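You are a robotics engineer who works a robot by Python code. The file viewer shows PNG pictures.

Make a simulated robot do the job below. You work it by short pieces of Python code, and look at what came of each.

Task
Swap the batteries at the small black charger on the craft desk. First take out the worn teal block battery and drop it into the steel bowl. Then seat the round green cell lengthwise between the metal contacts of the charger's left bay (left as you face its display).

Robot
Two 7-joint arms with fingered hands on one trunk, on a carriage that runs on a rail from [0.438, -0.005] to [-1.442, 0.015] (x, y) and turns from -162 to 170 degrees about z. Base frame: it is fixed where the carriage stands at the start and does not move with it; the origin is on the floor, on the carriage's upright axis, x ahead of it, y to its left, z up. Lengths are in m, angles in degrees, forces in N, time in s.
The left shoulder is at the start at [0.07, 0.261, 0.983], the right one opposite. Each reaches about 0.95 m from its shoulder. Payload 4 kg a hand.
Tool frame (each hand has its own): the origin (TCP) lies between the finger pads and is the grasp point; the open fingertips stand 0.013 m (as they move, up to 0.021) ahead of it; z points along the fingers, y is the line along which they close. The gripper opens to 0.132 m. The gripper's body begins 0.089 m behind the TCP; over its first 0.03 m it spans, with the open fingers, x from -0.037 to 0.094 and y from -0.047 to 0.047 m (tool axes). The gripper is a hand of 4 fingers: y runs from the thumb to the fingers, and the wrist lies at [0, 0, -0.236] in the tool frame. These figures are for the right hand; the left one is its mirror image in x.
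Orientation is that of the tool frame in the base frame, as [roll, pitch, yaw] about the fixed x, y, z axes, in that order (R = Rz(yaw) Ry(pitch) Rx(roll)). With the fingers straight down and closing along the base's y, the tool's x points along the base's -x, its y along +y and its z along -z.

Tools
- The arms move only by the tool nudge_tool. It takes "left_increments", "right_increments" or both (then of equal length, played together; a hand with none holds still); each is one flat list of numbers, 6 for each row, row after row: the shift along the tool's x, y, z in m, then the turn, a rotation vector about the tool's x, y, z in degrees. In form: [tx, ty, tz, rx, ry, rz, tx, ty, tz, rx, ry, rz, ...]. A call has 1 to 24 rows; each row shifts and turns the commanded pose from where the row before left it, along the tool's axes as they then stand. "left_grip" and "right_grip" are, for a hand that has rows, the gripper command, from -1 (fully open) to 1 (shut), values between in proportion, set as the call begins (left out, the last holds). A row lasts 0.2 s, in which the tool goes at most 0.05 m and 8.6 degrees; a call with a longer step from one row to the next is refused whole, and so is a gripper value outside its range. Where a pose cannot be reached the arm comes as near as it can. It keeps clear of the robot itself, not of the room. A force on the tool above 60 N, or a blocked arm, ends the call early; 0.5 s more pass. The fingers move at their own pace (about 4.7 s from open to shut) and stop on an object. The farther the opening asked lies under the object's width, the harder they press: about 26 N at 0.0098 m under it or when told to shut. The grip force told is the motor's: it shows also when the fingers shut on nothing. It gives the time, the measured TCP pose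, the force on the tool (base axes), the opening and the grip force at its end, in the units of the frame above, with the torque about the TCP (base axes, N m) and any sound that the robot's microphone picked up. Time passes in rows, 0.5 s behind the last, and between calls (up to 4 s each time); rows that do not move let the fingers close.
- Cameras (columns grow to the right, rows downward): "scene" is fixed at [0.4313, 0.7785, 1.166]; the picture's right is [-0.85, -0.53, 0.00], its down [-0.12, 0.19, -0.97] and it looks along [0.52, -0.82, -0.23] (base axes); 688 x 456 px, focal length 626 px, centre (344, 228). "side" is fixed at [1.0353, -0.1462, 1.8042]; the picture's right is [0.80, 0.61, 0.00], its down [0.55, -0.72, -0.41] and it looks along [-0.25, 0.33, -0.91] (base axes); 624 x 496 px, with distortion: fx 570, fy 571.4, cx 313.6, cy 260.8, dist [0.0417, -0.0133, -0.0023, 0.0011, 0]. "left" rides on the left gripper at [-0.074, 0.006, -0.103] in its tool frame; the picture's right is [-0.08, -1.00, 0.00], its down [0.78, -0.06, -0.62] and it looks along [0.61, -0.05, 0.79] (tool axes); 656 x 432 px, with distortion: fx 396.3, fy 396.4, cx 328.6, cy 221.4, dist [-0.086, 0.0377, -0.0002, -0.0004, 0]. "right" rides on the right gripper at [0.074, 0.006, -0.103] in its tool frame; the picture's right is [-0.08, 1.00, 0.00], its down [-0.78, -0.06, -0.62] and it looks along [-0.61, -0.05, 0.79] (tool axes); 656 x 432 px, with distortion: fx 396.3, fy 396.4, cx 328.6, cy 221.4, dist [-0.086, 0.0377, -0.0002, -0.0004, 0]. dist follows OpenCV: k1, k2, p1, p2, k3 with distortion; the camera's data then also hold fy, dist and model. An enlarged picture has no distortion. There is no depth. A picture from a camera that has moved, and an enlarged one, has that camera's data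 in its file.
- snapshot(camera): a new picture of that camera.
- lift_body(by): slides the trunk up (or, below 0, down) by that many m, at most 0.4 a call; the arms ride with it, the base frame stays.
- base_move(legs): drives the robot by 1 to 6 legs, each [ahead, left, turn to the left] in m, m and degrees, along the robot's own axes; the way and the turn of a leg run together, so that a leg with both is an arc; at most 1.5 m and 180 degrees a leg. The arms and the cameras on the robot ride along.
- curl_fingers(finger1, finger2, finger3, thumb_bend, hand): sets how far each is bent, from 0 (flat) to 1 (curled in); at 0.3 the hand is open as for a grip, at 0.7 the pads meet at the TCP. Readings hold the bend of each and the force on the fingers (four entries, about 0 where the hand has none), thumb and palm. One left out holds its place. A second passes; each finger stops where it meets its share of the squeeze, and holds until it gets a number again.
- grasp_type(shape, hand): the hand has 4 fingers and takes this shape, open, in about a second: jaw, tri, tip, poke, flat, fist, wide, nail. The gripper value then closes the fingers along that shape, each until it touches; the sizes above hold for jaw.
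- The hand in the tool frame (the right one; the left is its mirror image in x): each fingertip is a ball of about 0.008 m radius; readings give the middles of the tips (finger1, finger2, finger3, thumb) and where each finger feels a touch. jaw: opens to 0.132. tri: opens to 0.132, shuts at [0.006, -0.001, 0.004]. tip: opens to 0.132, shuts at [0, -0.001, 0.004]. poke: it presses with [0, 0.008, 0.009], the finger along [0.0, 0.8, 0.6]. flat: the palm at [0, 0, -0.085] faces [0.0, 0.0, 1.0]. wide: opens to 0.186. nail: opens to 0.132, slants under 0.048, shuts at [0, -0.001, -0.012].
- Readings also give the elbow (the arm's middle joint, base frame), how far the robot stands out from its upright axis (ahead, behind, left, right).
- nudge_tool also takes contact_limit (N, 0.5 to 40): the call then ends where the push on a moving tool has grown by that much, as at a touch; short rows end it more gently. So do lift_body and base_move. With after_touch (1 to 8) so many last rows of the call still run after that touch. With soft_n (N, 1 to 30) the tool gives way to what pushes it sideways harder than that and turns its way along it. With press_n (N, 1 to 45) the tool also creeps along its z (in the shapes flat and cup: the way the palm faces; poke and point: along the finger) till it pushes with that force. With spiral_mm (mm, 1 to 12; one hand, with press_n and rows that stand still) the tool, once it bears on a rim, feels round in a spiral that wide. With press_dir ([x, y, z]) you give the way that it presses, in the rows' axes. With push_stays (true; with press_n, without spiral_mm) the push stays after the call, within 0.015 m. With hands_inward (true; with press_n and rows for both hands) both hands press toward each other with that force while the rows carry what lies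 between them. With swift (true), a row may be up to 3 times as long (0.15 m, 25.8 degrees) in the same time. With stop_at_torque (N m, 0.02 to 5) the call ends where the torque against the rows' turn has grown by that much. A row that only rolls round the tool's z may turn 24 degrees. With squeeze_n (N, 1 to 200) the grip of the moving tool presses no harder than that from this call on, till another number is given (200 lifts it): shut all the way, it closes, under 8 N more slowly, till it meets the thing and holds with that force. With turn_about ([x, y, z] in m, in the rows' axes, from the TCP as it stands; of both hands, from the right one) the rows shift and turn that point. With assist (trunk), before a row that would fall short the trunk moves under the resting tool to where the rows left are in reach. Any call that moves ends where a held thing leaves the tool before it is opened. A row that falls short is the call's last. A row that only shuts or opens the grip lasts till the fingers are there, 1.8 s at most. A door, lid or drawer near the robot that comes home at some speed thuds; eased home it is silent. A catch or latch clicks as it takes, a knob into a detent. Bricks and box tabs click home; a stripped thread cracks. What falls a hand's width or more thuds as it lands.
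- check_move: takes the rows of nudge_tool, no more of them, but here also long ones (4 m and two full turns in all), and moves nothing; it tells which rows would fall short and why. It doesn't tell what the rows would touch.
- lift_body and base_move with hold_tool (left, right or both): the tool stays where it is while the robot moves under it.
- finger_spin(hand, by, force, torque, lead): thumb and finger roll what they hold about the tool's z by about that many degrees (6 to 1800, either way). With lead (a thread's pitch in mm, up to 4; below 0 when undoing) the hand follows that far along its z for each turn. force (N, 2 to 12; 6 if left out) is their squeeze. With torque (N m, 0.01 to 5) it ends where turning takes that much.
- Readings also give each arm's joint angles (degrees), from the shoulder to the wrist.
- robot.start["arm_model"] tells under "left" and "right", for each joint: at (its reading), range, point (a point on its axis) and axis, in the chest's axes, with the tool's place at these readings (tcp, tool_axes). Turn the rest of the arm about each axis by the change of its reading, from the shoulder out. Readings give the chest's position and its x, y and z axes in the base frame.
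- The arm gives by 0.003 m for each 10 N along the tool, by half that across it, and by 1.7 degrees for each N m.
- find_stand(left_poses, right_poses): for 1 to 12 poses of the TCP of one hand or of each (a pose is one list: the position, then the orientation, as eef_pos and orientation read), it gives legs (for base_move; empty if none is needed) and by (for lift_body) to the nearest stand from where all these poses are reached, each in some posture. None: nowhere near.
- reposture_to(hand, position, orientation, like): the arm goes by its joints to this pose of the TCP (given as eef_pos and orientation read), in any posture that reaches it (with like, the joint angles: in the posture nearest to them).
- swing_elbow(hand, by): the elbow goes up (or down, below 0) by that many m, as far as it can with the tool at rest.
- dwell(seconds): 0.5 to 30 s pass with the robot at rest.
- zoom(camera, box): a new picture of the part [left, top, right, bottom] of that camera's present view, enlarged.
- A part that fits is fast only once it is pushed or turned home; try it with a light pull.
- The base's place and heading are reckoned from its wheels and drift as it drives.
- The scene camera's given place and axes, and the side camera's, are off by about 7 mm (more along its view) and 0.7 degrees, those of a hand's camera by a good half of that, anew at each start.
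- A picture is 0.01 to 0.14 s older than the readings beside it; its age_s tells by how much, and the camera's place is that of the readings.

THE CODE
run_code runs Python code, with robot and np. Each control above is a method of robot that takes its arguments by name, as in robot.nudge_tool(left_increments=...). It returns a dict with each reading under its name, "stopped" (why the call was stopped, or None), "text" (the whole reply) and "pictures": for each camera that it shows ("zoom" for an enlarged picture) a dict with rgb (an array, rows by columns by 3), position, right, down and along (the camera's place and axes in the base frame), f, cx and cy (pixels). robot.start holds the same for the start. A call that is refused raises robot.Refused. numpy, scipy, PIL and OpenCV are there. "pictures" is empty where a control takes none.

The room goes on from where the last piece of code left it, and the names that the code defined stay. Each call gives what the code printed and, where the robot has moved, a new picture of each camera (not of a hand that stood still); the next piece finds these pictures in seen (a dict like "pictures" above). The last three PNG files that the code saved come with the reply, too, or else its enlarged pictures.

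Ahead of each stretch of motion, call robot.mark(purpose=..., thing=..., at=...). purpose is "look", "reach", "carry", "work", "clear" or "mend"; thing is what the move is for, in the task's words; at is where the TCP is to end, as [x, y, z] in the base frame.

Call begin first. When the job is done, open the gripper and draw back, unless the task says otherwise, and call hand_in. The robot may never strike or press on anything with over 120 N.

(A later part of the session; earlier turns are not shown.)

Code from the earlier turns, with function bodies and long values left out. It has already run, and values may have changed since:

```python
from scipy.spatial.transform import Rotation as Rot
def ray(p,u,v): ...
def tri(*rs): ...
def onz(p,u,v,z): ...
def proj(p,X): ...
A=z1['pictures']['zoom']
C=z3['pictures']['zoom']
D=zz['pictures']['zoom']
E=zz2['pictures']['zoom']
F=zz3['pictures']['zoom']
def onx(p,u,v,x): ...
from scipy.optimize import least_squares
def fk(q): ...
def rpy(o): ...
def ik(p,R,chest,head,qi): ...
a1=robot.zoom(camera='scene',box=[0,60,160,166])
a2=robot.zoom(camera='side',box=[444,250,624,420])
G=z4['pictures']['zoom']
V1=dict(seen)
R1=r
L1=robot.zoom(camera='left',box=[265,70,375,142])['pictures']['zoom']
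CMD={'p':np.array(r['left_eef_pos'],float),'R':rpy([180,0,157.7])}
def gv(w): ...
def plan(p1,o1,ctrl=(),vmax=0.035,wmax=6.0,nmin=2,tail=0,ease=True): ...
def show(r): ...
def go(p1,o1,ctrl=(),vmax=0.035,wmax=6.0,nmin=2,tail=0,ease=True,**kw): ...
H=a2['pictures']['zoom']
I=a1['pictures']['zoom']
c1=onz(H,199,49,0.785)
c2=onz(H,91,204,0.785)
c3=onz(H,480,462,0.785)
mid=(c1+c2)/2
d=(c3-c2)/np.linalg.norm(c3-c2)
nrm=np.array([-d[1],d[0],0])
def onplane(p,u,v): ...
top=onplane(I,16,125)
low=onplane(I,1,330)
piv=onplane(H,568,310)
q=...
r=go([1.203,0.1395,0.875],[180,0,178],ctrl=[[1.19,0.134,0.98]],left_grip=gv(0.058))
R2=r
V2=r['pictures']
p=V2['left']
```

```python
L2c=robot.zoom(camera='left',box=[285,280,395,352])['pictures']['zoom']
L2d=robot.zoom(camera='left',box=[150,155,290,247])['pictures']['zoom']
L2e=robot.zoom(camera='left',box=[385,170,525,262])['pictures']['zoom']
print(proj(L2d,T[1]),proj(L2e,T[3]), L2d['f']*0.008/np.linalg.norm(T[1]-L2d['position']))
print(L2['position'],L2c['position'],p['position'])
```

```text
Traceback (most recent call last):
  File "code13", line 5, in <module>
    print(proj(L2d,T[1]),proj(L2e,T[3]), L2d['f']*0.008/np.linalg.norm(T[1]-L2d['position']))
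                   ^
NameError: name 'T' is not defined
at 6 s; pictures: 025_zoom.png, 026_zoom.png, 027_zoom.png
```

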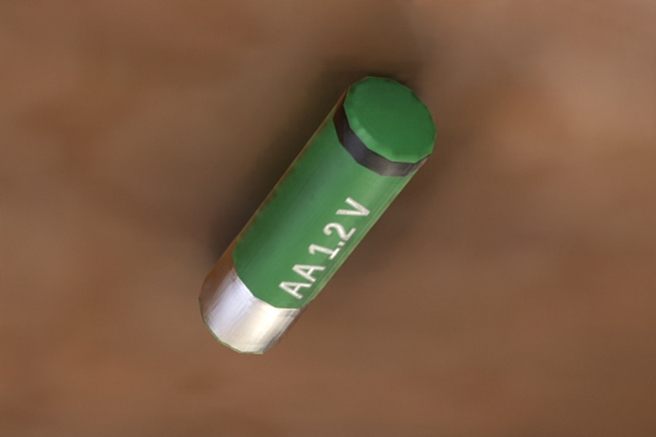

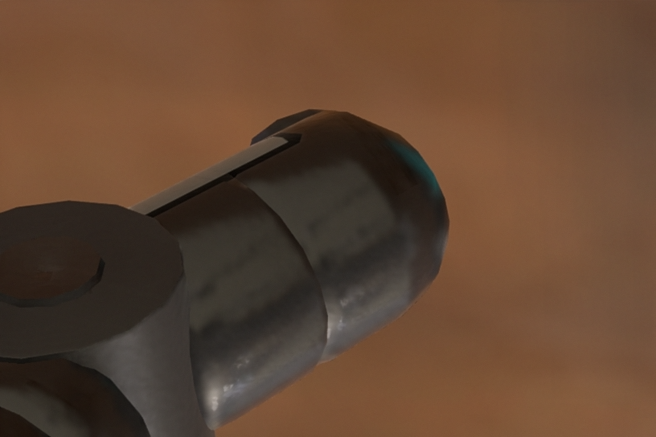

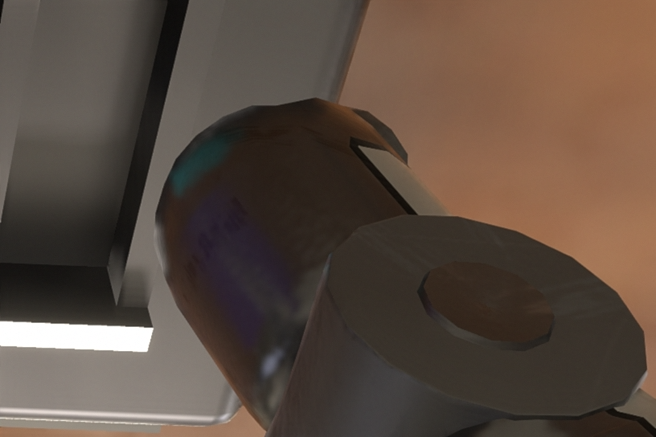

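```python
V2={'left':robot.snapshot(camera='left')['pictures']['left']}
p=V2['left']
def tips(r):
    return np.array(r['left_eef_pos'])+np.array(r['left_fingertips'])@rpy(r['left_orientation']).T
T=tips(R2);print(T,proj(p,T))
L2=robot.zoom(camera='left',box=[230,45,430,177])['pictures']['zoom']
L2b=robot.zoom(camera='left',box=[280,125,490,263])['pictures']['zoom']
S2=robot.zoom(camera='scene',box=[60,225,250,351])['pictures']['zoom']
print(proj(S2,T))
for uv in [(297,71),(356,74),(291,164),(344,168)]: print(onz(p,*uv,0.819))
print(proj(L2d,T[1]),proj(L2e,T[3]), L2d['f']*0.008/np.linalg.norm(T[1]-L2d['position']))
print(L2['position'],L2c['position'],p['position'])
```

```text
[[1.2279 0.2408 0.8891]
 [1.2024 0.176  0.8698]
 [1.1823 0.2422 0.8894]
 [1.2012 0.1    0.8716]] [[-61.0199 143.7257]
 [216.4408 192.1189]
 [ 13.1165 269.399 ]
 [444.7132 206.8911]]
[[ 75.0689 186.0914]
 [250.9822 200.548 ]
 [144.2631 204.8801]
 [389.5614 153.4058]]
[1.2272 0.1526 0.819 ]
[1.2271 0.1292 0.819 ]
[1.1847 0.1555 0.819 ]
[1.1836 0.1311 0.819 ]
[[315.64   178.7355]] [[275.2444 177.2382]] 107.0090914315217
[1.2768 0.1419 0.978 ] [1.2768 0.1419 0.978 ] [1.2768 0.1419 0.978 ]
at 6 s; pictures: 029_zoom.png, 030_zoom.png, 031_zoom.png
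```

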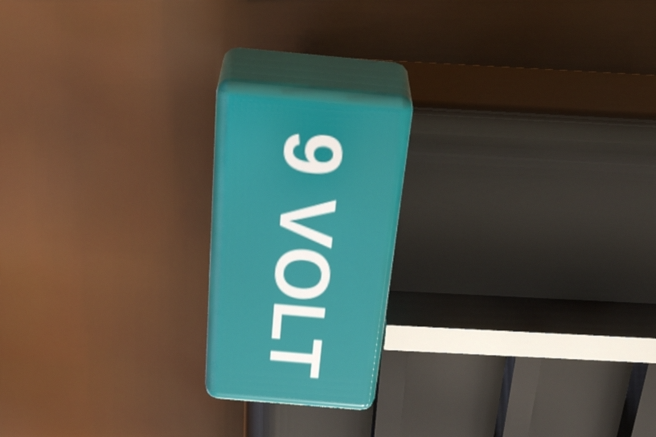

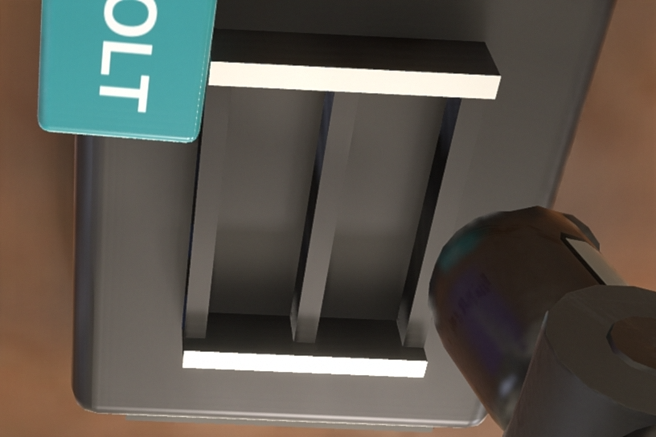

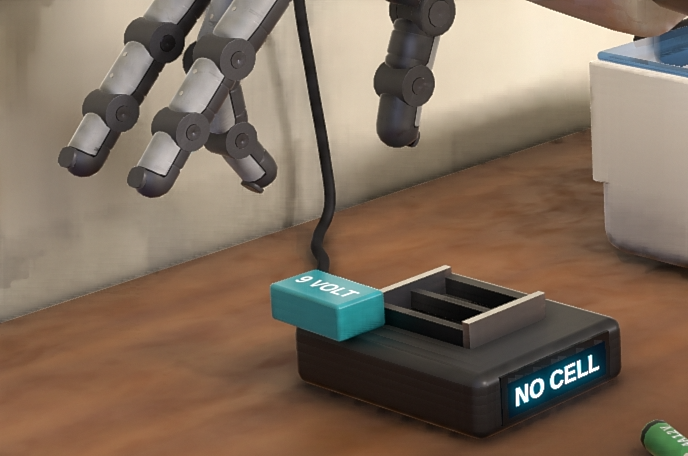

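```python
Sd2=robot.zoom(camera='side',box=[450,350,610,477])['pictures']['zoom']
print(proj(Sd2,T))
S2b=robot.zoom(camera='scene',box=[70,235,190,315])['pictures']['zoom']
print(proj(S2b,T), S2b['f']*0.008/1.0)
S2c=robot.zoom(camera='scene',box=[215,328,285,374])['pictures']['zoom']
```

```text
[[422.1336 155.8466]
 [273.4615 254.7289]
 [324.0603  85.7734]
 [178.8167 408.1451]]
[[ 62.9681 236.0201]
 [340.0252 258.7886]
 [171.9465 265.6116]
 [558.2825 184.5415]] 28.564799999999998
at 6 s; pictures: 032_zoom.png, 033_zoom.png, 034_zoom.png
```

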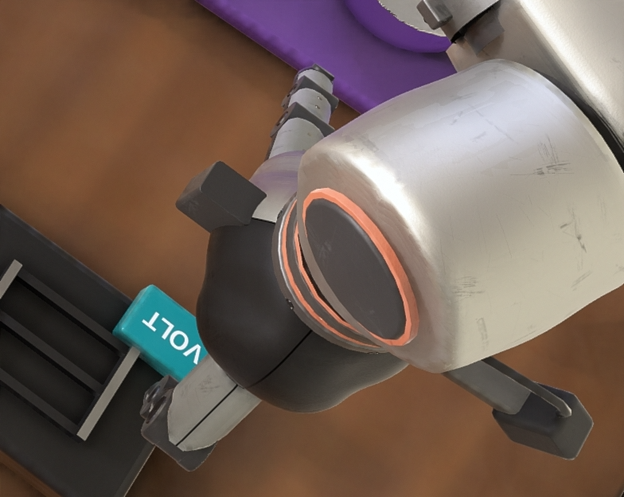

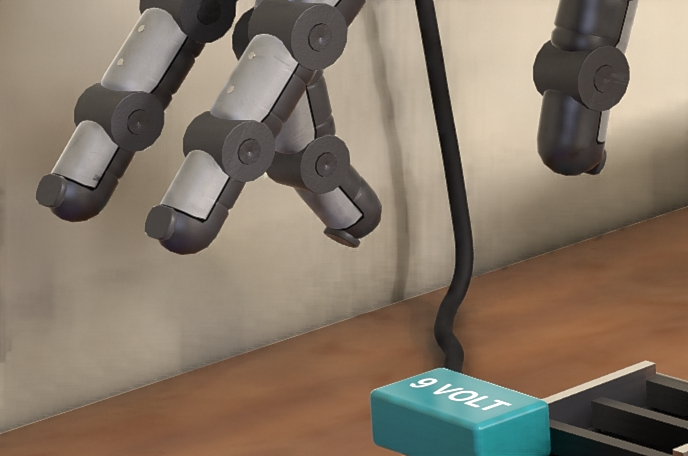

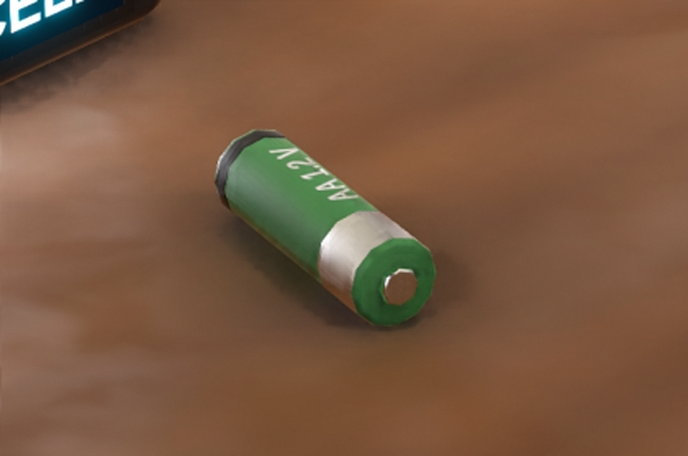

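```python
OBS=[] # (point, cam, pose id, picture, uv, sigma px)
def ob(n,cam,pid,pic,uv,s=2.0): OBS.append((n,cam,pid,pic,np.array(uv,float),s))
for n,g,f,l in [('fLo',(196,78),(341,240),(183,367)),('fLi',(210,87),(322,235),(184,351)),('fRo',(96,228),(546,158),(424,377)),('fRi',(110,238),(530,154),(427,362)),('rRi',(306,385),(291,87),(496,99)),('rRo',(320,395),(276,83),(501,76))]:
    ob(n,'side',None,G,g);ob(n,'scene',None,F,f);ob(n,'left',2,L2b,l,1.5)
ob('cneg','left',1,L1,(337,91));ob('cneg','left',2,L2c,(391,118));ob('cneg','side',None,C,(362,351),3);ob('cneg','scene',None,S2c,(254,171),4)
ob('cnub','scene',None,S2c,(401,288));ob('cnub','side',None,C,(231,140),3)
ob('dot','left',1,L1,(335,239));ob('dot','left',2,L2c,(334,256));ob('dot','side',None,C,(304,267));ob('dot','scene',None,S2c,(303,175),4)
# teal battery: middle of the O of VOLT, and top corners
ob('O','left',2,L2,(302,272));ob('O','side',None,G,(481,219));ob('O','scene',None,S2b,(468,398),3)
for n,a,g,l in [('b1',(64,144),(599,245),(217,88)),('b2',(119,127),(543,331),(412,99)),('b3',(143,173),(437,121),(205,397)),('b4',(198,152),(381,207),(373,409))]:
    ob(n,'scene',None,A,a,3);ob(n,'side',None,G,g,4);ob(n,'left',2,L2,l,4)
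POSE={1:R1,2:R2}
TIPOBS=[(2,1,'left',L2d,(339,221),5),(2,3,'left',L2e,(286,229),5),
(2,0,'scene',S2b,(79,192),3),(2,1,'scene',S2b,(353,212),3),(2,2,'scene',S2b,(187,224),3),(2,3,'scene',S2b,(570,143),3),(2,2,'side',Sd2,(314,86),5)]
def corr(pic,cam,dc,dp=None,pose=None):
    M=np.array([pic['right'],pic['down'],pic['along']]).T
    pos=np.array(pic['position'])+M@dc[:3];M=M@Rot.from_rotvec(dc[3:]).as_matrix()
    if dp is not None:
        o=np.array(pose['left_eef_pos']);Q=Rot.from_rotvec(dp[3:]).as_matrix()
        pos=o+dp[:3]+Q@(pos-o);M=Q@M
    q={k:v for k,v in pic.items()};q.update(position=pos,right=M[:,0],down=M[:,1],along=M[:,2]);return q
def bundle():
    global DC,DP,PTS
    names=sorted({o[0] for o in OBS});pids=sorted(POSE);cams=['scene','side','left']
    x0=np.r_[np.zeros(18+6*len(pids)),np.concatenate([tri(*[ray(o[3],*o[4]) for o in OBS if o[0]==n])[0] for n in names])]
    def un(x):
        return {c:x[6*i:6*i+6] for i,c in enumerate(cams)},{k:x[18+6*i:24+6*i] for i,k in enumerate(pids)},{n:x[18+6*len(pids)+3*i:][:3] for i,n in enumerate(names)}
    def f(x):
        dc,dp,P=un(x);res=[]
        def cp(pic,cam,pid): return corr(pic,cam,dc[cam],dp[pid],POSE[pid]) if cam=='left' else corr(pic,cam,dc[cam])
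        for n,cam,pid,pic,uv,s in OBS: res+=list((proj(cp(pic,cam,pid),P[n])[0]-uv)/s)
        for pid,k,cam,pic,uv,s in TIPOBS:
            o=np.array(POSE[pid]['left_eef_pos']);t=np.array(POSE[pid]['left_fingertips'][k],float)
            if k in(1,3): t[0]=0
            X=o+dp[pid][:3]+Rot.from_rotvec(dp[pid][3:]).apply(rpy(POSE[pid]['left_orientation'])@t)
            res+=list((proj(cp(pic,cam,pid),X)[0]-uv)/s)
        for c in cams:
            sg=np.r_[[0.003]*3,[np.radians(0.35)]*3] if c=='left' else np.r_[0.007,0.007,0.01,[np.radians(0.7)]*3]
            res+=list(dc[c]/sg)
        for k in pids: res+=list(dp[k]/np.r_[[0.0006]*3,[np.radians(0.1)]*3])
        return np.array(res)
    s=least_squares(f,x0,x_scale=1e-3)
    DC,DP,PTS=un(s.x);sd=un(np.sqrt(np.diag(np.linalg.inv(s.jac.T@s.jac))))[2]
    print('rms',np.sqrt(np.mean(s.fun**2)),'max',np.abs(s.fun).max(),np.argmax(np.abs(s.fun))//2)
    for c in cams: print(c,DC[c][:3],np.degrees(DC[c][3:]))
    for k in pids: print(k,DP[k][:3],np.degrees(DP[k][3:]))
    for n in names: print(n,PTS[n],sd[n])
bundle()
```

```text
rms 0.6019936637086722 max 3.6136813670004813 27
scene [ 0.001  -0.0013 -0.0056] [-0.5912 -0.1664 -0.408 ]
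side [-0.0013 -0.0002 -0.0092] [0.149  0.2031 0.117 ]
left [-0.0011 -0.0028 -0.0005] [ 0.2313 -0.0694  0.0453]
1 [ 0.      0.     -0.0001] [ 0.0021 -0.0062  0.0007]
2 [-0.     -0.      0.0001] [-0.0185 -0.0069 -0.0031]
O [1.202  0.1432 0.8064] [0.0008 0.0007 0.0011]
b1 [1.2277 0.155  0.8077] [0.0009 0.0008 0.0013]
b2 [1.227  0.1295 0.8066] [0.0009 0.0008 0.0013]
b3 [1.1814 0.1573 0.8067] [0.0009 0.0008 0.0012]
b4 [1.1806 0.1314 0.8069] [0.0009 0.0009 0.0012]
cneg [1.0379 0.1156 0.7667] [0.0011 0.0011 0.0012]
cnub [0.9905 0.1358 0.7673] [0.0013 0.0013 0.0014]
dot [1.018  0.1224 0.7743] [0.0011 0.0011 0.0013]
fLi [1.1328 0.131  0.8025] [0.0008 0.0008 0.0009]
fLo [1.1287 0.1308 0.8025] [0.0008 0.0008 0.0009]
fRi [1.1319 0.0851 0.8021] [0.0009 0.0008 0.001 ]
fRo [1.1281 0.085  0.8022] [0.0009 0.0008 0.001 ]
rRi [1.188  0.0845 0.8027] [0.0008 0.0008 0.001 ]
rRo [1.1919 0.0844 0.8025] [0.0008 0.0008 0.001 ]
at 6 s; pictures: none, as the robot has not moved
```

```python
CMD['p']=np.array(R2['left_eef_pos'],float)
robot.mark(purpose='reach',thing='worn teal block battery',at=[1.2052,0.1433,0.806])
r=go([1.2052,0.1433,0.806],[180,0,177.5],ctrl=[[1.2052,0.1433,0.85]],vmax=0.018,left_grip=gv(0.038))
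R3=r
L3=robot.zoom(camera='left',box=[200,100,520,311])['pictures']['zoom']
S3=robot.zoom(camera='scene',box=[105,265,225,345])['pictures']['zoom']
```

```text
stopped None
time_s 8.1
left_eef_pos [1.2052, 0.1425, 0.8041]
left_orientation [179.8, -0.2, 177.6]
left_wrist_force [-0.1, -0.5, 0.8]
left_wrist_torque [-0.01, 0.0, -0.01]
left_finger_gap 0.0368
left_gripper_force 0.1
left_finger forces [0.1, 0.0, 0.0, 0.0, 0.0, 0.0]
left_fingertips [[-0.0237, 0.1019, -0.0117], [0.0003, 0.0275, 0.0059], [0.0236, 0.1022, -0.0118], [0.0003, -0.0277, 0.0038]]
left_joint angles [103.6, 45.8, -107.9, 54.2, -77.7, 89.3, -63.2]
left_elbow [0.9342, 0.3325, 1.0392]
chest position [0.422, -0.0041, 0.9828]
>> left_shape: tip
>> left_bend: [0.01, 0.58, 0.01, 0.59]
>> left joints allow a turn about the tool's z of: [110.0, -240.0]
at 8 s; pictures: scene, left, side, 036_zoom.png, 037_zoom.png
```

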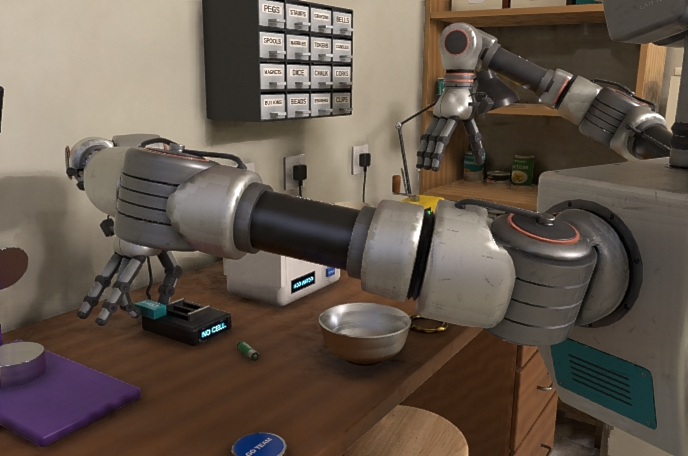

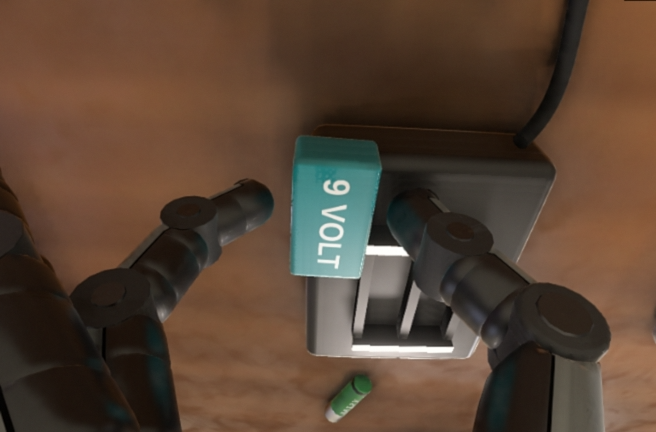

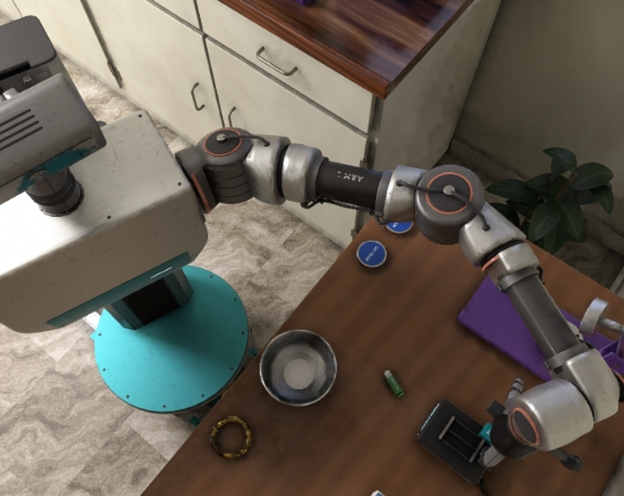

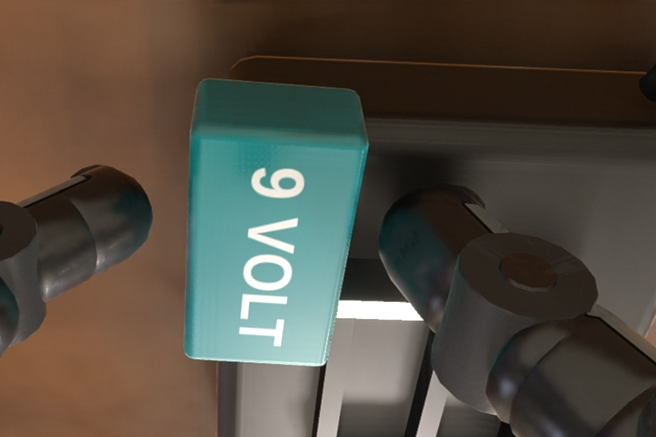

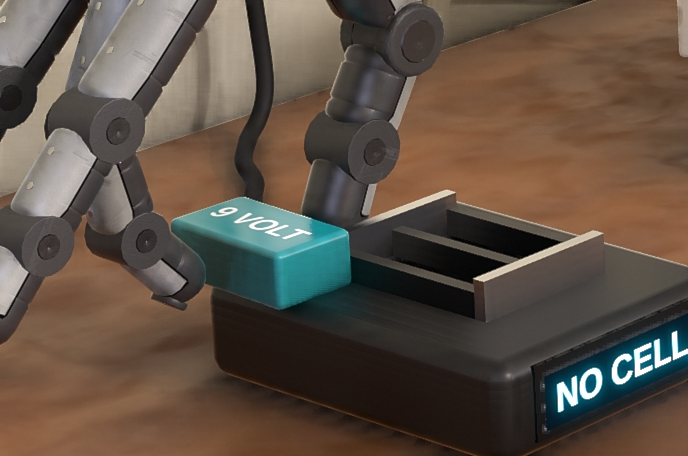

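```python
V3=dict(seen)
L3b=robot.zoom(camera='left',box=[310,225,520,363])['pictures']['zoom']
L3c=robot.zoom(camera='left',box=[295,358,405,430])['pictures']['zoom']
r=robot.nudge_tool(left_increments=[0]*6,left_grip=1.0,squeeze_n=10);show(r)
```

```text
stopped None
time_s 9.6
left_eef_pos [1.2054, 0.1426, 0.8038]
left_orientation [179.8, -0.2, 177.6]
left_wrist_force [-0.7, 0.1, -0.4]
left_wrist_torque [0.0, -0.02, -0.03]
left_finger_gap 0.0212
left_gripper_force 10.3
left_finger forces [0.1, 8.7, 0.0, 0.0, 8.6, 0.1]
left_fingertips [[-0.0231, 0.0925, -0.0039], [0.0003, 0.0178, 0.0042], [0.0229, 0.0932, -0.0036], [0.0003, -0.0203, 0.0023]]
left_joint angles [103.6, 45.8, -107.9, 54.2, -77.7, 89.2, -63.3]
left_elbow [0.9342, 0.3325, 1.0392]
chest position [0.4221, -0.0041, 0.9828]
>> left_mean force: [0.07, 0.15, 0.24]
>> left_shape: tip
>> left_bend: [0.11, 0.64, 0.11, 0.63]
>> left_touch: [-, [0.0001, 0.0121, 0.0043], -, [0.0003, -0.0137, 0.0025]]
>> left joints allow a turn about the tool's z of: [110.0, -240.0]
at 10 s; pictures: scene, left, side, 039_zoom.png, 040_zoom.png
```

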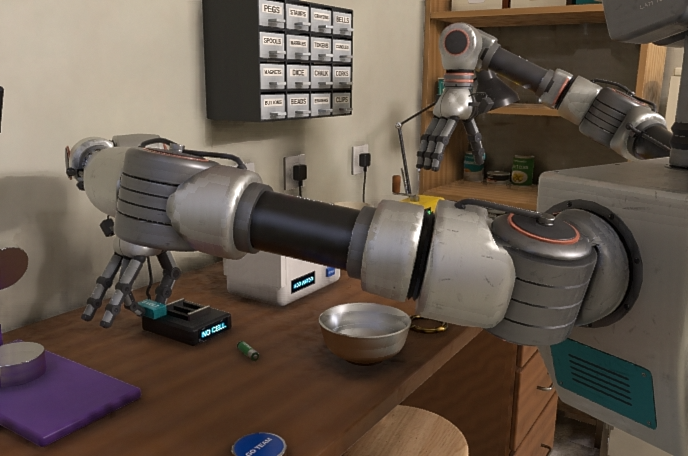

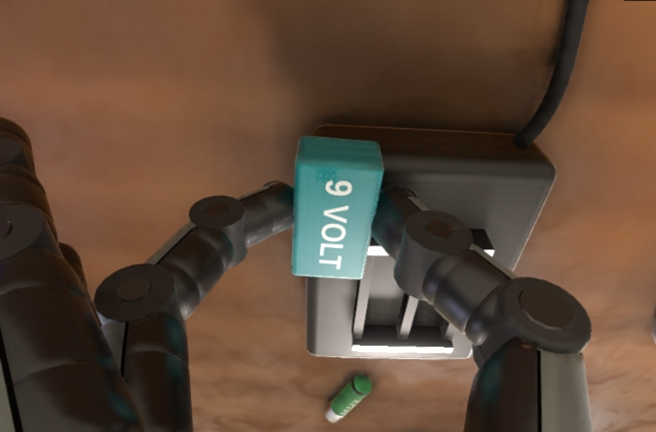

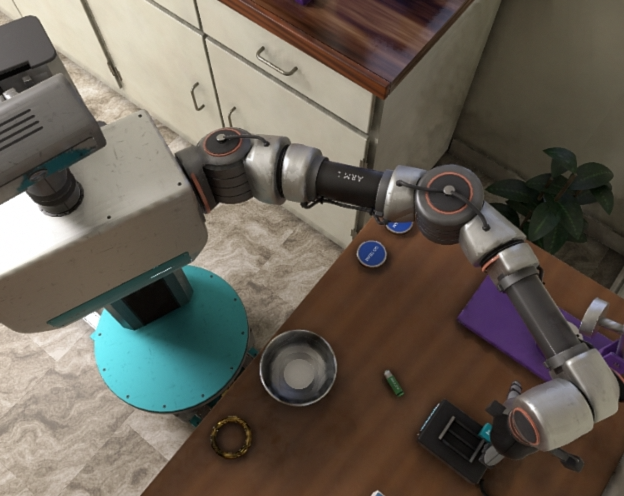

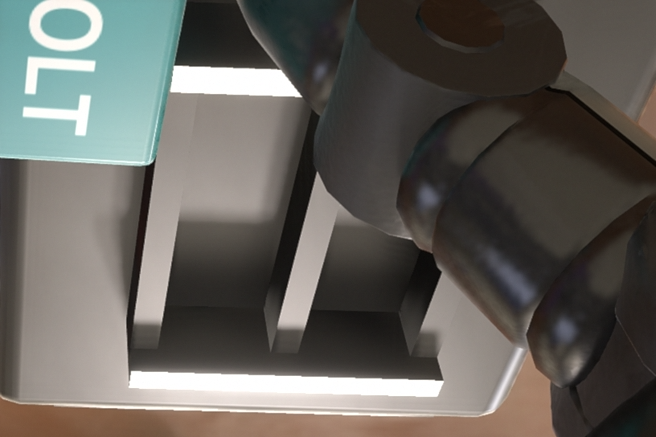

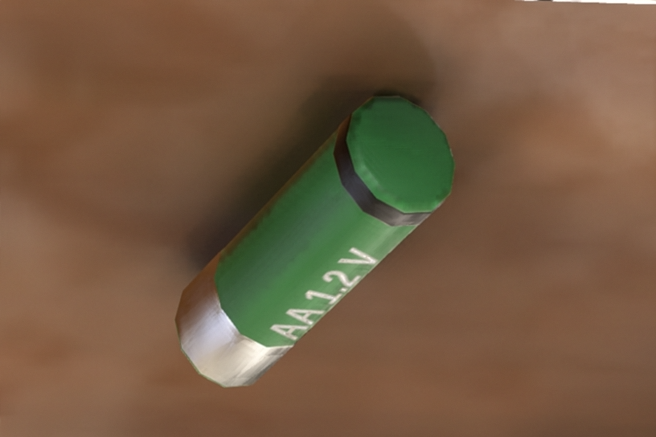

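```python
R3b=r
POSE[3]=R3
ob('fLo','left',3,L3b,(129,387),1.5);ob('fLi','left',3,L3b,(130,371),1.5);ob('fRo','left',3,L3b,(438,397),1.5);ob('fRi','left',3,L3b,(443,381),1.5)
ob('cneg','left',3,L3c,(402,153));ob('dot','left',3,L3c,(328,302));ob('O','left',3,L3,(268,269))
bundle()
cs=lambda pic:corr(pic,'scene',DC['scene']);cd=lambda pic:corr(pic,'side',DC['side']);cl=lambda pic:corr(pic,'left',DC['left'])
bowl=tri(ray(cs(D),279,170),ray(cd(E),371,170),ray(cl(V1['left']),443,222));print(bowl)
CMD['p']=np.array(R3b['left_eef_pos'],float)
bx,by=bowl[0][:2]
ctrlB=[[1.2054,0.1426,0.87],[1.2054,0.1426,0.90],[bx,by,0.92],[bx,by,0.88]]
rows,_,_=plan([bx,by,0.806],[180,0,157],ctrl=ctrlB)
pp=CMD['p'].copy();RR=CMD['R'].copy()
for row in np.array(rows).reshape(-1,6):
    pp=pp+RR@row[:3];RR=RR@Rot.from_rotvec(row[3:],degrees=True).as_matrix();print(pp)
print(robot.check_move(left_increments=rows)['text'])
```

```text
rms 0.5878808935576589 max 3.5337121906221967 27
scene [ 0.0002 -0.0005 -0.005 ] [-0.5271 -0.1343 -0.4255]
side [-0.0012  0.     -0.0089] [0.1426 0.2103 0.1308]
left [-0.0012 -0.0027 -0.0004] [ 0.2808 -0.0286  0.0525]
1 [ 0.      0.     -0.0001] [ 0.0002 -0.0085 -0.0027]
2 [ 0.0001 -0.0003  0.0003] [-0.0376  0.017  -0.0256]
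3 [-0.0001  0.0003 -0.0002] [ 0.014  -0.0257  0.0276]
O [1.2022 0.1428 0.8069] [0.0007 0.0005 0.0009]
b1 [1.2278 0.1546 0.808 ] [0.0008 0.0007 0.0012]
b2 [1.2271 0.1292 0.8069] [0.0008 0.0007 0.0012]
b3 [1.1815 0.1569 0.807 ] [0.0008 0.0007 0.0011]
b4 [1.1808 0.1311 0.8072] [0.0008 0.0007 0.0011]
cneg [1.0382 0.1152 0.7671] [0.001  0.0009 0.001 ]
cnub [0.9908 0.1355 0.7676] [0.0012 0.0011 0.0012]
dot [1.0182 0.1222 0.7746] [0.0011 0.0009 0.001 ]
fLi [1.133  0.1307 0.8027] [0.0007 0.0006 0.0007]
fLo [1.129  0.1305 0.8027] [0.0007 0.0006 0.0007]
fRi [1.1321 0.0847 0.8025] [0.0008 0.0007 0.0008]
fRo [1.1283 0.0847 0.8026] [0.0008 0.0007 0.0008]
rRi [1.1881 0.0842 0.803 ] [0.0007 0.0006 0.0008]
rRo [1.192  0.0841 0.8029] [0.0007 0.0006 0.0008]
(array([0.869 , 0.0317, 0.8167]), [0.002268319418883026, 0.0022605879965797385, 0.003283917558153883])
[1.2054 0.1426 0.8071]
[1.2052 0.1425 0.8164]
[1.2033 0.1419 0.8309]
[1.1949 0.1392 0.848 ]
[1.1777 0.1335 0.8627]
[1.1545 0.1258 0.8735]
[1.1274 0.1169 0.8814]
[1.098  0.1072 0.8869]
[1.067  0.097  0.8906]
[1.0352 0.0865 0.8926]
[1.0033 0.076  0.8927]
[0.9721 0.0657 0.8908]
[0.9425 0.0559 0.8866]
[0.9153 0.047  0.8793]
[0.8924 0.0394 0.8678]
[0.8768 0.0343 0.8513]
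[0.8705 0.0322 0.8332]
[0.8692 0.0317 0.8186]
[0.869  0.0317 0.8093]
[0.869  0.0317 0.806 ]
every row is in reach
left fingertips at the last pose, as now bent (base frame): [[0.926, 0.109, 0.812], [0.876, 0.049, 0.803], [0.884, 0.127, 0.812], [0.86, 0.013, 0.805]]
at 10 s; pictures: scene, side
```

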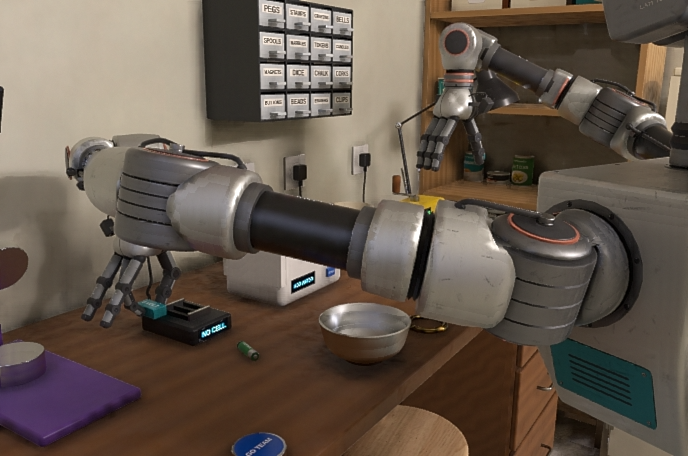

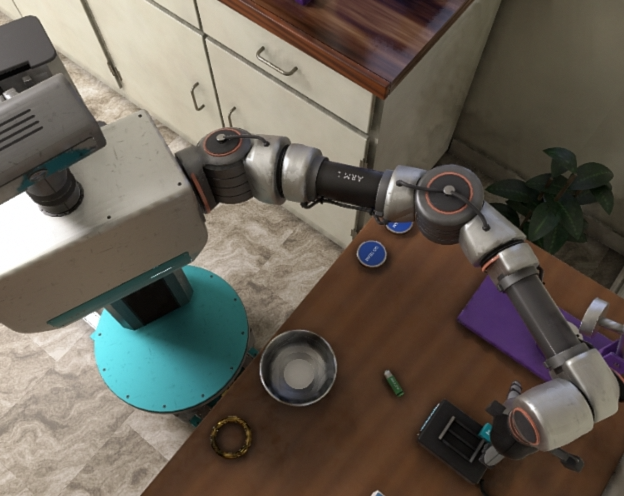

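```python
robot.mark(purpose='carry',thing='worn teal block battery',at=[0.870,0.034,0.808])
r=go([0.870,0.034,0.808],[180,0,157],ctrl=[[1.2058,0.1428,0.875],[1.2058,0.1428,0.90],[0.870,0.034,0.92],[0.870,0.034,0.88]])
R4=r
S4=robot.zoom(camera='scene',box=[270,260,440,373])['pictures']['zoom']
```

```text
stopped None
time_s 14.1
left_eef_pos [0.8705, 0.0348, 0.8101]
left_orientation [-179.9, -0.2, 157.2]
left_wrist_force [0.8, 0.1, 0.4]
left_wrist_torque [0.02, 0.03, 0.01]
left_finger_gap 0.0212
left_gripper_force 9.8
left_finger forces [0.0, 8.6, 0.0, 0.1, 8.6, 0.1]
left_fingertips [[-0.0233, 0.081, 0.0031], [0.0003, 0.0178, 0.0042], [0.0231, 0.0811, 0.0036], [0.0003, -0.0203, 0.0023]]
left_joint angles [113.2, 49.9, -107.0, 121.9, -76.7, 83.2, -21.4]
left_elbow [0.9134, 0.3645, 1.0798]
chest position [0.422, -0.0041, 0.9827]
>> left_shape: tip
>> left_bend: [0.23, 0.64, 0.23, 0.63]
>> left_touch: [-, [0.0, 0.012, 0.0044], -, [0.001, -0.0143, 0.0033]]
>> left joints allow a turn about the tool's z of: [150.0, -200.0]
at 14 s; pictures: scene, left, side, 046_zoom.png
```

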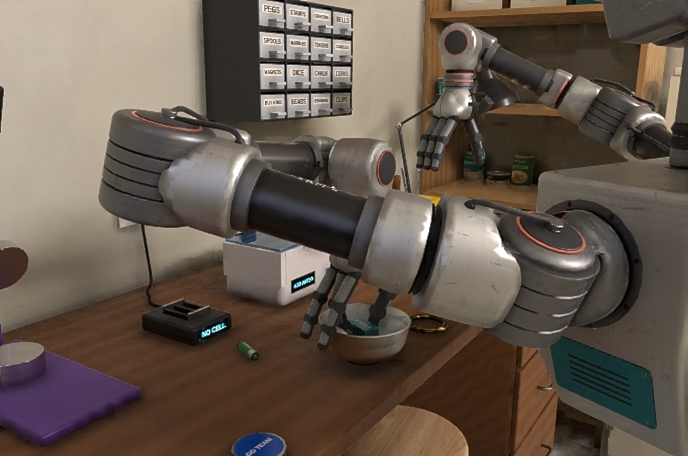

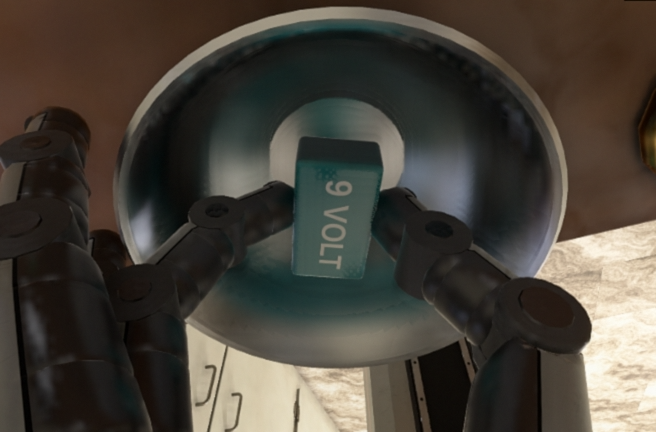

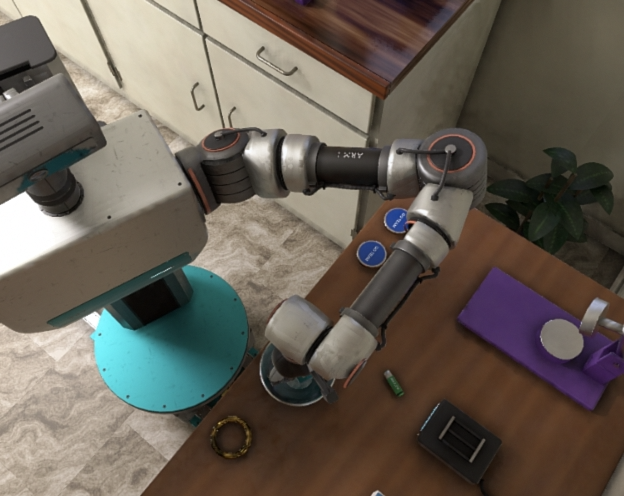

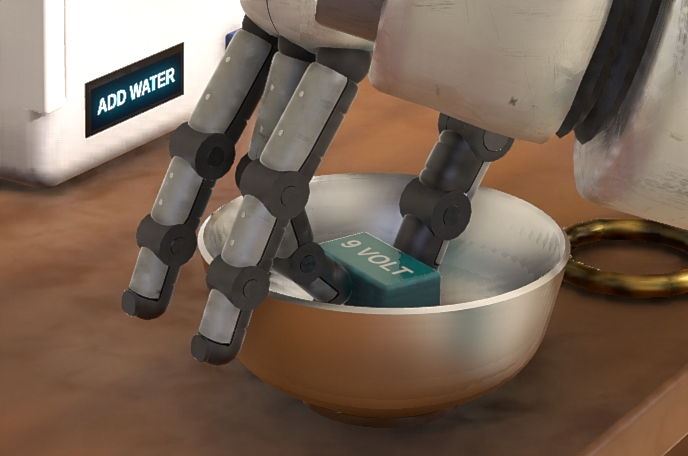

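```python
robot.mark(purpose='clear',thing='worn teal block battery',at=[0.870,0.034,0.809])
r=robot.nudge_tool(left_increments=[0]*6,left_grip=gv(0.038));show(r)
R5=r
G2=robot.zoom(camera='side',box=[425,405,505,469])['pictures']['zoom']
F2=robot.zoom(camera='scene',box=[155,288,225,334])['pictures']['zoom']
```

```text
stopped None
time_s 15.4
left_eef_pos [0.8707, 0.0344, 0.8099]
left_orientation [-179.9, -0.2, 157.2]
left_wrist_force [0.5, 0.0, -0.1]
left_wrist_torque [0.0, 0.02, 0.02]
left_finger_gap 0.0372
left_gripper_force 0.1
left_finger forces [0.0, 0.0, 0.0, 0.0, 0.0, 0.0]
left_fingertips [[-0.0231, 0.0963, -0.0068], [0.0002, 0.0269, 0.005], [0.0223, 0.0961, -0.0065], [-0.0006, -0.0278, 0.0043]]
left_joint angles [113.2, 49.8, -106.9, 121.9, -76.7, 83.2, -21.4]
left_elbow [0.9129, 0.3604, 1.0789]
chest position [0.4221, -0.0041, 0.9827]
>> left_mean force: [-0.01, -0.05, -0.29]
>> left_shape: tip
>> left_bend: [0.07, 0.59, 0.07, 0.59]
>> left joints allow a turn about the tool's z of: [150.0, -200.0]
at 15 s; pictures: scene, left, side, 049_zoom.png, 050_zoom.png
```

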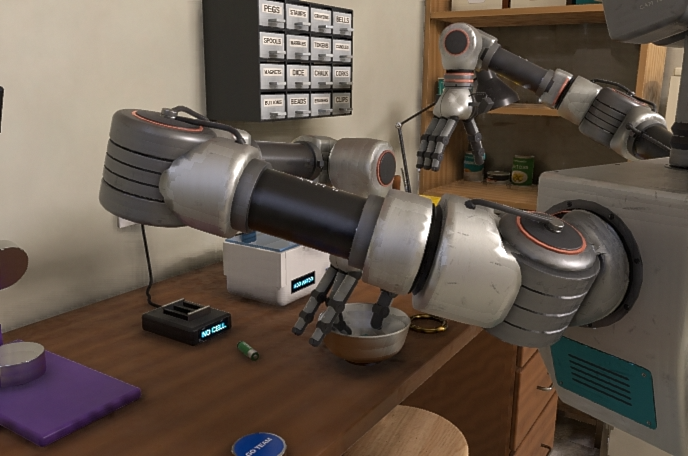

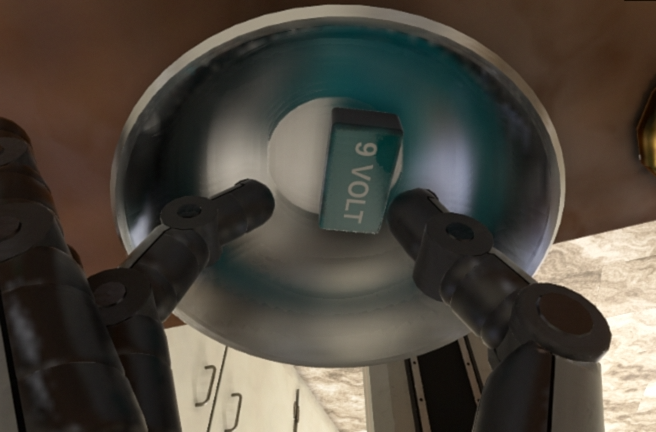

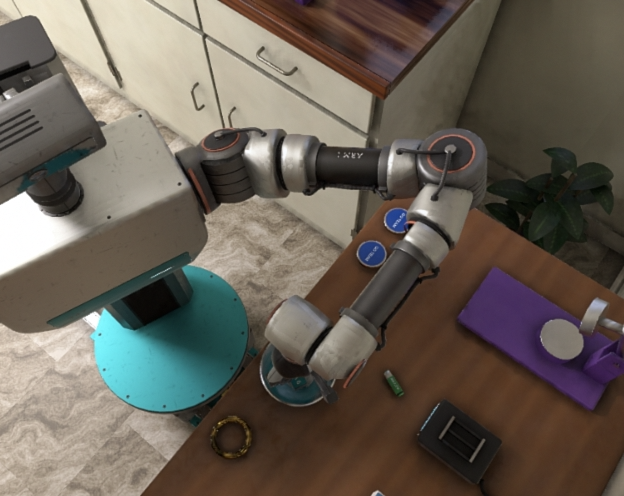

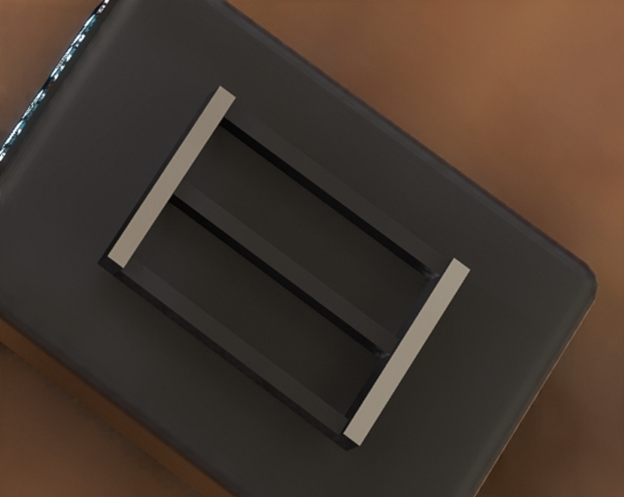

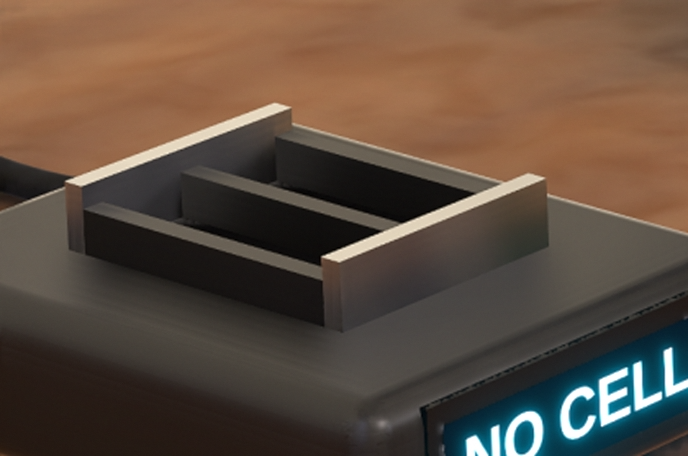

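```python
CMD['p']=np.array(R5['left_eef_pos'],float)
robot.mark(purpose='reach',thing='round green cell',at=[1.0148,0.1252,0.797])
r=go([1.0148,0.1252,0.797],[180,0,156.8],ctrl=[[0.8707,0.0344,0.87],[0.8707,0.0344,0.89],[1.0148,0.1252,0.89],[1.0148,0.1252,0.85]],vmax=0.03,left_grip=gv(0.028))
R6=r
L6=robot.zoom(camera='left',box=[220,90,460,248])['pictures']['zoom']
S6=robot.zoom(camera='scene',box=[190,295,300,368])['pictures']['zoom']
```

```text
stopped None
time_s 18.4
left_eef_pos [1.012, 0.1253, 0.7952]
left_orientation [-180.0, 0.0, 156.6]
left_wrist_force [0.0, 0.1, -0.2]
left_wrist_torque [-0.01, -0.02, -0.01]
left_finger_gap 0.0266
left_gripper_force 0.0
left_finger forces [0.0, 0.0, 0.0, 0.1, 0.0, 0.1]
left_fingertips [[-0.0233, 0.103, -0.0117], [0.0003, 0.0217, 0.0046], [0.023, 0.1027, -0.0117], [0.0005, -0.0232, 0.0037]]
left_joint angles [111.0, 62.2, -109.7, 102.5, -80.8, 87.0, -52.6]
left_elbow [0.8819, 0.4313, 1.0434]
chest position [0.4222, -0.0042, 0.983]
>> left_shape: tip
>> left_bend: [0.01, 0.62, 0.01, 0.62]
>> left joints allow a turn about the tool's z of: [120.0, -220.0]
at 18 s; pictures: scene, left, side, 053_zoom.png, 054_zoom.png
```

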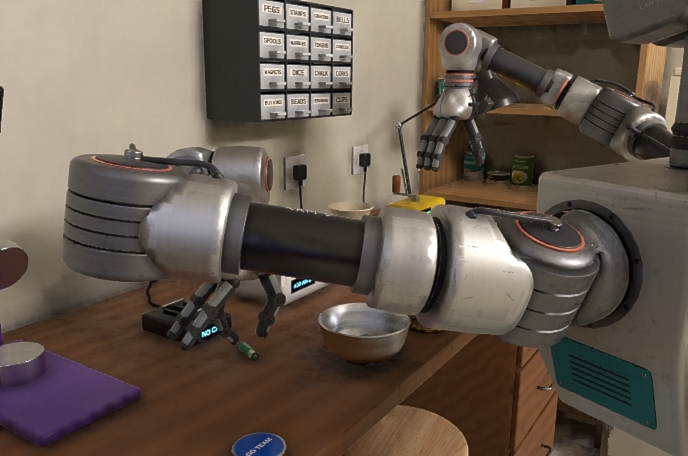

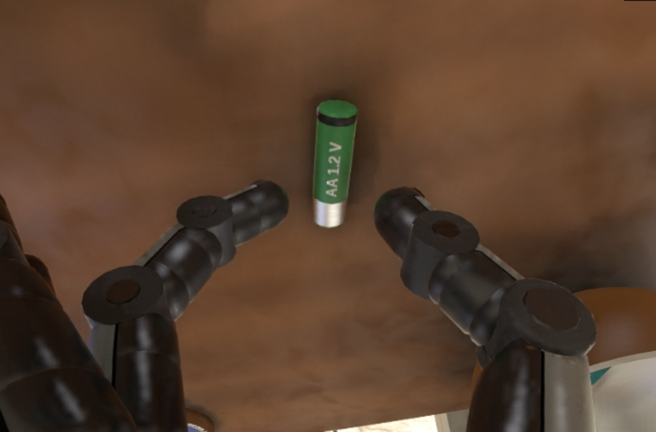

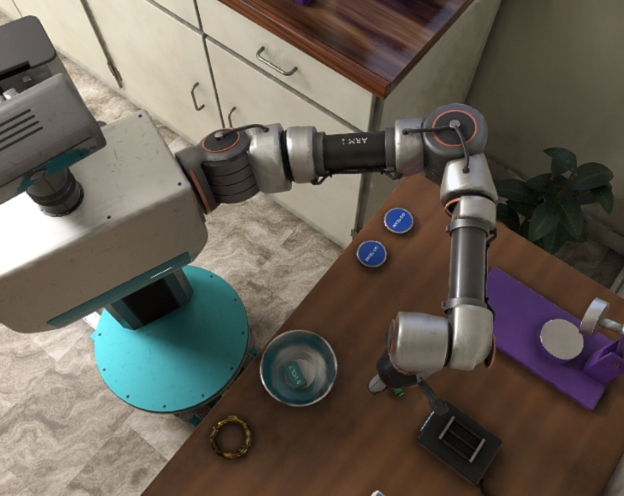

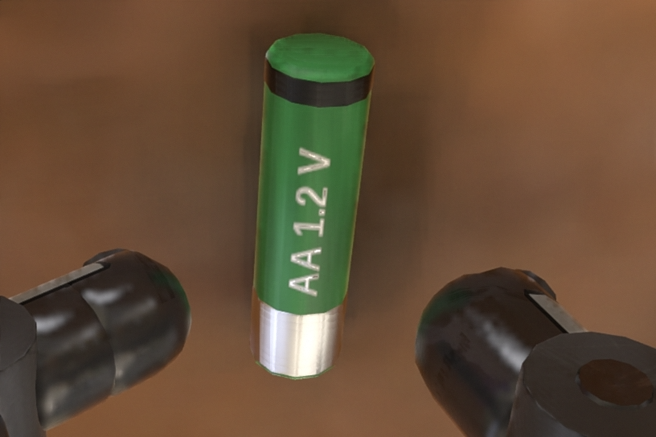

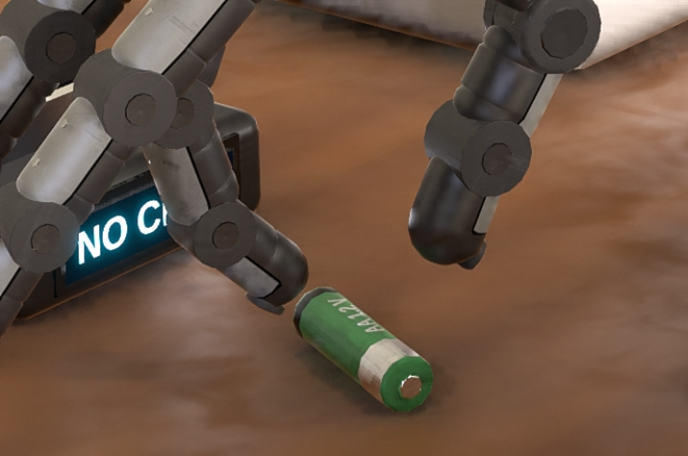

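```python
POSE[6]=R6
ob('cneg','left',6,L6,(320,58));ob('dot','left',6,L6,(321,216))
ob('cnub','scene',None,S6,(411,388))
TIPOBS+= [(6,1,'left',L6,(127,315),4),(6,3,'left',L6,(492,344),4),(6,1,'scene',S6,(273,271),3),(6,3,'scene',S6,(448,226),3)]
for n,g,f in [('rLi',(455,258),(81,186)),('rLo',(470,269),(65,181))]:
    ob(n,'side',None,G2,g);ob(n,'scene',None,F2,f)
bundle()
def clp(pic,pid): return corr(pic,'left',DC['left'],DP[pid],POSE[pid])
mid=(PTS['cneg']+PTS['cnub'])/2;ax=PTS['cneg']-PTS['cnub'];print(mid,np.linalg.norm(ax),np.degrees(np.arctan2(ax[1],ax[0])))
q=clp(L6,6);zc=mid[2]
e=[onz(q,*uv,zc) for uv in [(264,85),(372,92),(254,300),(346,305)]];print(e)
d=(e[0]+e[1])/2-(e[2]+e[3])/2;print('yaw',np.degrees(np.arctan2(d[1],d[0])),'dia',np.linalg.norm(e[0]-e[1]),np.linalg.norm(e[2]-e[3]))
print('top ends',onz(q,318,82,zc+0.0072),onz(q,293,379,zc+0.0072))
cur=np.array(R6['left_eef_pos'])+DP[6][:3];print('hand',cur,'cell in tool',rpy(R6['left_orientation']).T@(mid-cur))
```

```text
rms 0.671615904752298 max 3.4253811100884377 27
scene [ 0.0038  0.0003 -0.0108] [-0.5289 -0.1875 -0.2901]
side [-0.0015 -0.0006 -0.0124] [0.1626 0.108  0.1013]
left [-0.0013 -0.0028 -0.0001] [0.2732 0.0383 0.0818]
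1 [-0.0004 -0.0001 -0.    ] [-0.01    0.0498  0.0048]
2 [-0.0002 -0.0003 -0.0001] [-0.0387  0.0147 -0.0307]
3 [-0.0001  0.0003 -0.0005] [ 0.0252 -0.0689  0.0286]
6 [0.0007 0.     0.0006] [-0.0017 -0.0059 -0.0103]
O [1.2015 0.1427 0.8058] [0.0006 0.0005 0.0008]
b1 [1.2272 0.1546 0.8071] [0.0007 0.0007 0.0012]
b2 [1.2265 0.1291 0.806 ] [0.0007 0.0007 0.0012]
b3 [1.1808 0.1569 0.806 ] [0.0008 0.0007 0.001 ]
b4 [1.18   0.131  0.8062] [0.0008 0.0007 0.001 ]
cneg [1.0364 0.115  0.7656] [0.0006 0.0005 0.0007]
cnub [0.9891 0.1353 0.7659] [0.0008 0.0008 0.0008]
dot [1.0169 0.1219 0.7731] [0.0006 0.0006 0.0007]
fLi [1.1321 0.1305 0.8016] [0.0005 0.0004 0.0005]
fLo [1.128  0.1304 0.8015] [0.0005 0.0004 0.0005]
fRi [1.1311 0.0844 0.8013] [0.0006 0.0005 0.0006]
fRo [1.1274 0.0843 0.8014] [0.0006 0.0005 0.0006]
rLi [1.1883 0.1301 0.8018] [0.0006 0.0006 0.0007]
rLo [1.1922 0.1301 0.8019] [0.0006 0.0006 0.0007]
rRi [1.1874 0.0839 0.802 ] [0.0006 0.0005 0.0007]
rRo [1.1913 0.0839 0.8018] [0.0006 0.0005 0.0007]
[1.0127 0.1251 0.7657] 0.051404009631721904 -23.261915198425747
[array([1.0348, 0.1235, 0.7657]), array([1.0291, 0.1102, 0.7657]), array([1.0028, 0.1369, 0.7657]), array([0.9972, 0.1239, 0.7657])]
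yaw -22.925521842196005 dia 0.014465454650584509 0.014149145414055498
top ends [1.0358 0.1158 0.7729] [0.9916 0.1345 0.7729]
hand [1.0127 0.1253 0.7958] cell in tool [-0.0001 -0.0002  0.0301]
at 18 s; pictures: none, as the robot has not moved
```

```python
CMD['p']=cur.copy();CMD['R']=rpy([180,0,156.7])
robot.mark(purpose='reach',thing='round green cell',at=[1.0133,0.1249,0.7735])
r=go([1.0133,0.1249,0.7735],[180,0,156.8],vmax=0.005,contact_limit=2.5)
R7=r
L7=robot.zoom(camera='left',box=[220,120,460,278])['pictures']['zoom']
S7=robot.zoom(camera='scene',box=[205,315,295,375])['pictures']['zoom']
```

```text
stopped stopped in row 7 (left hand): the force on the tool changed by as much as was asked; the commanded pose now lies on the row's line, as far along as the tool got
time_s 20.6
left_eef_pos [1.014, 0.1258, 0.7753]
left_orientation [-180.0, 0.1, 156.6]
left_wrist_force [0.3, 0.3, 1.2]
left_wrist_torque [0.0, 0.01, 0.01]
left_finger_gap 0.0263
left_gripper_force 0.1
left_finger forces [0.0, 0.1, 0.1, 0.1, 1.0, 0.0]
left_fingertips [[-0.0233, 0.103, -0.0117], [0.0003, 0.0217, 0.0046], [0.023, 0.1027, -0.0117], [0.0004, -0.0233, 0.0033]]
left_joint angles [108.7, 62.3, -110.1, 102.7, -82.4, 84.7, -52.5]
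left_elbow [0.884, 0.4316, 1.0371]
chest position [0.422, -0.0042, 0.983]
>> left_shape: tip
>> left_bend: [0.01, 0.62, 0.01, 0.62]
>> left_touch: [-, -, -, [0.0006, -0.0263, 0.0154]]
>> left joints allow a turn about the tool's z of: [120.0, -220.0]
>> stopped in row 7 (left hand): the force on the tool changed by as much as was asked; the commanded pose now lies on the row's line, as far along as the tool got
at 21 s; pictures: scene, left, side, 057_zoom.png, 058_zoom.png
```

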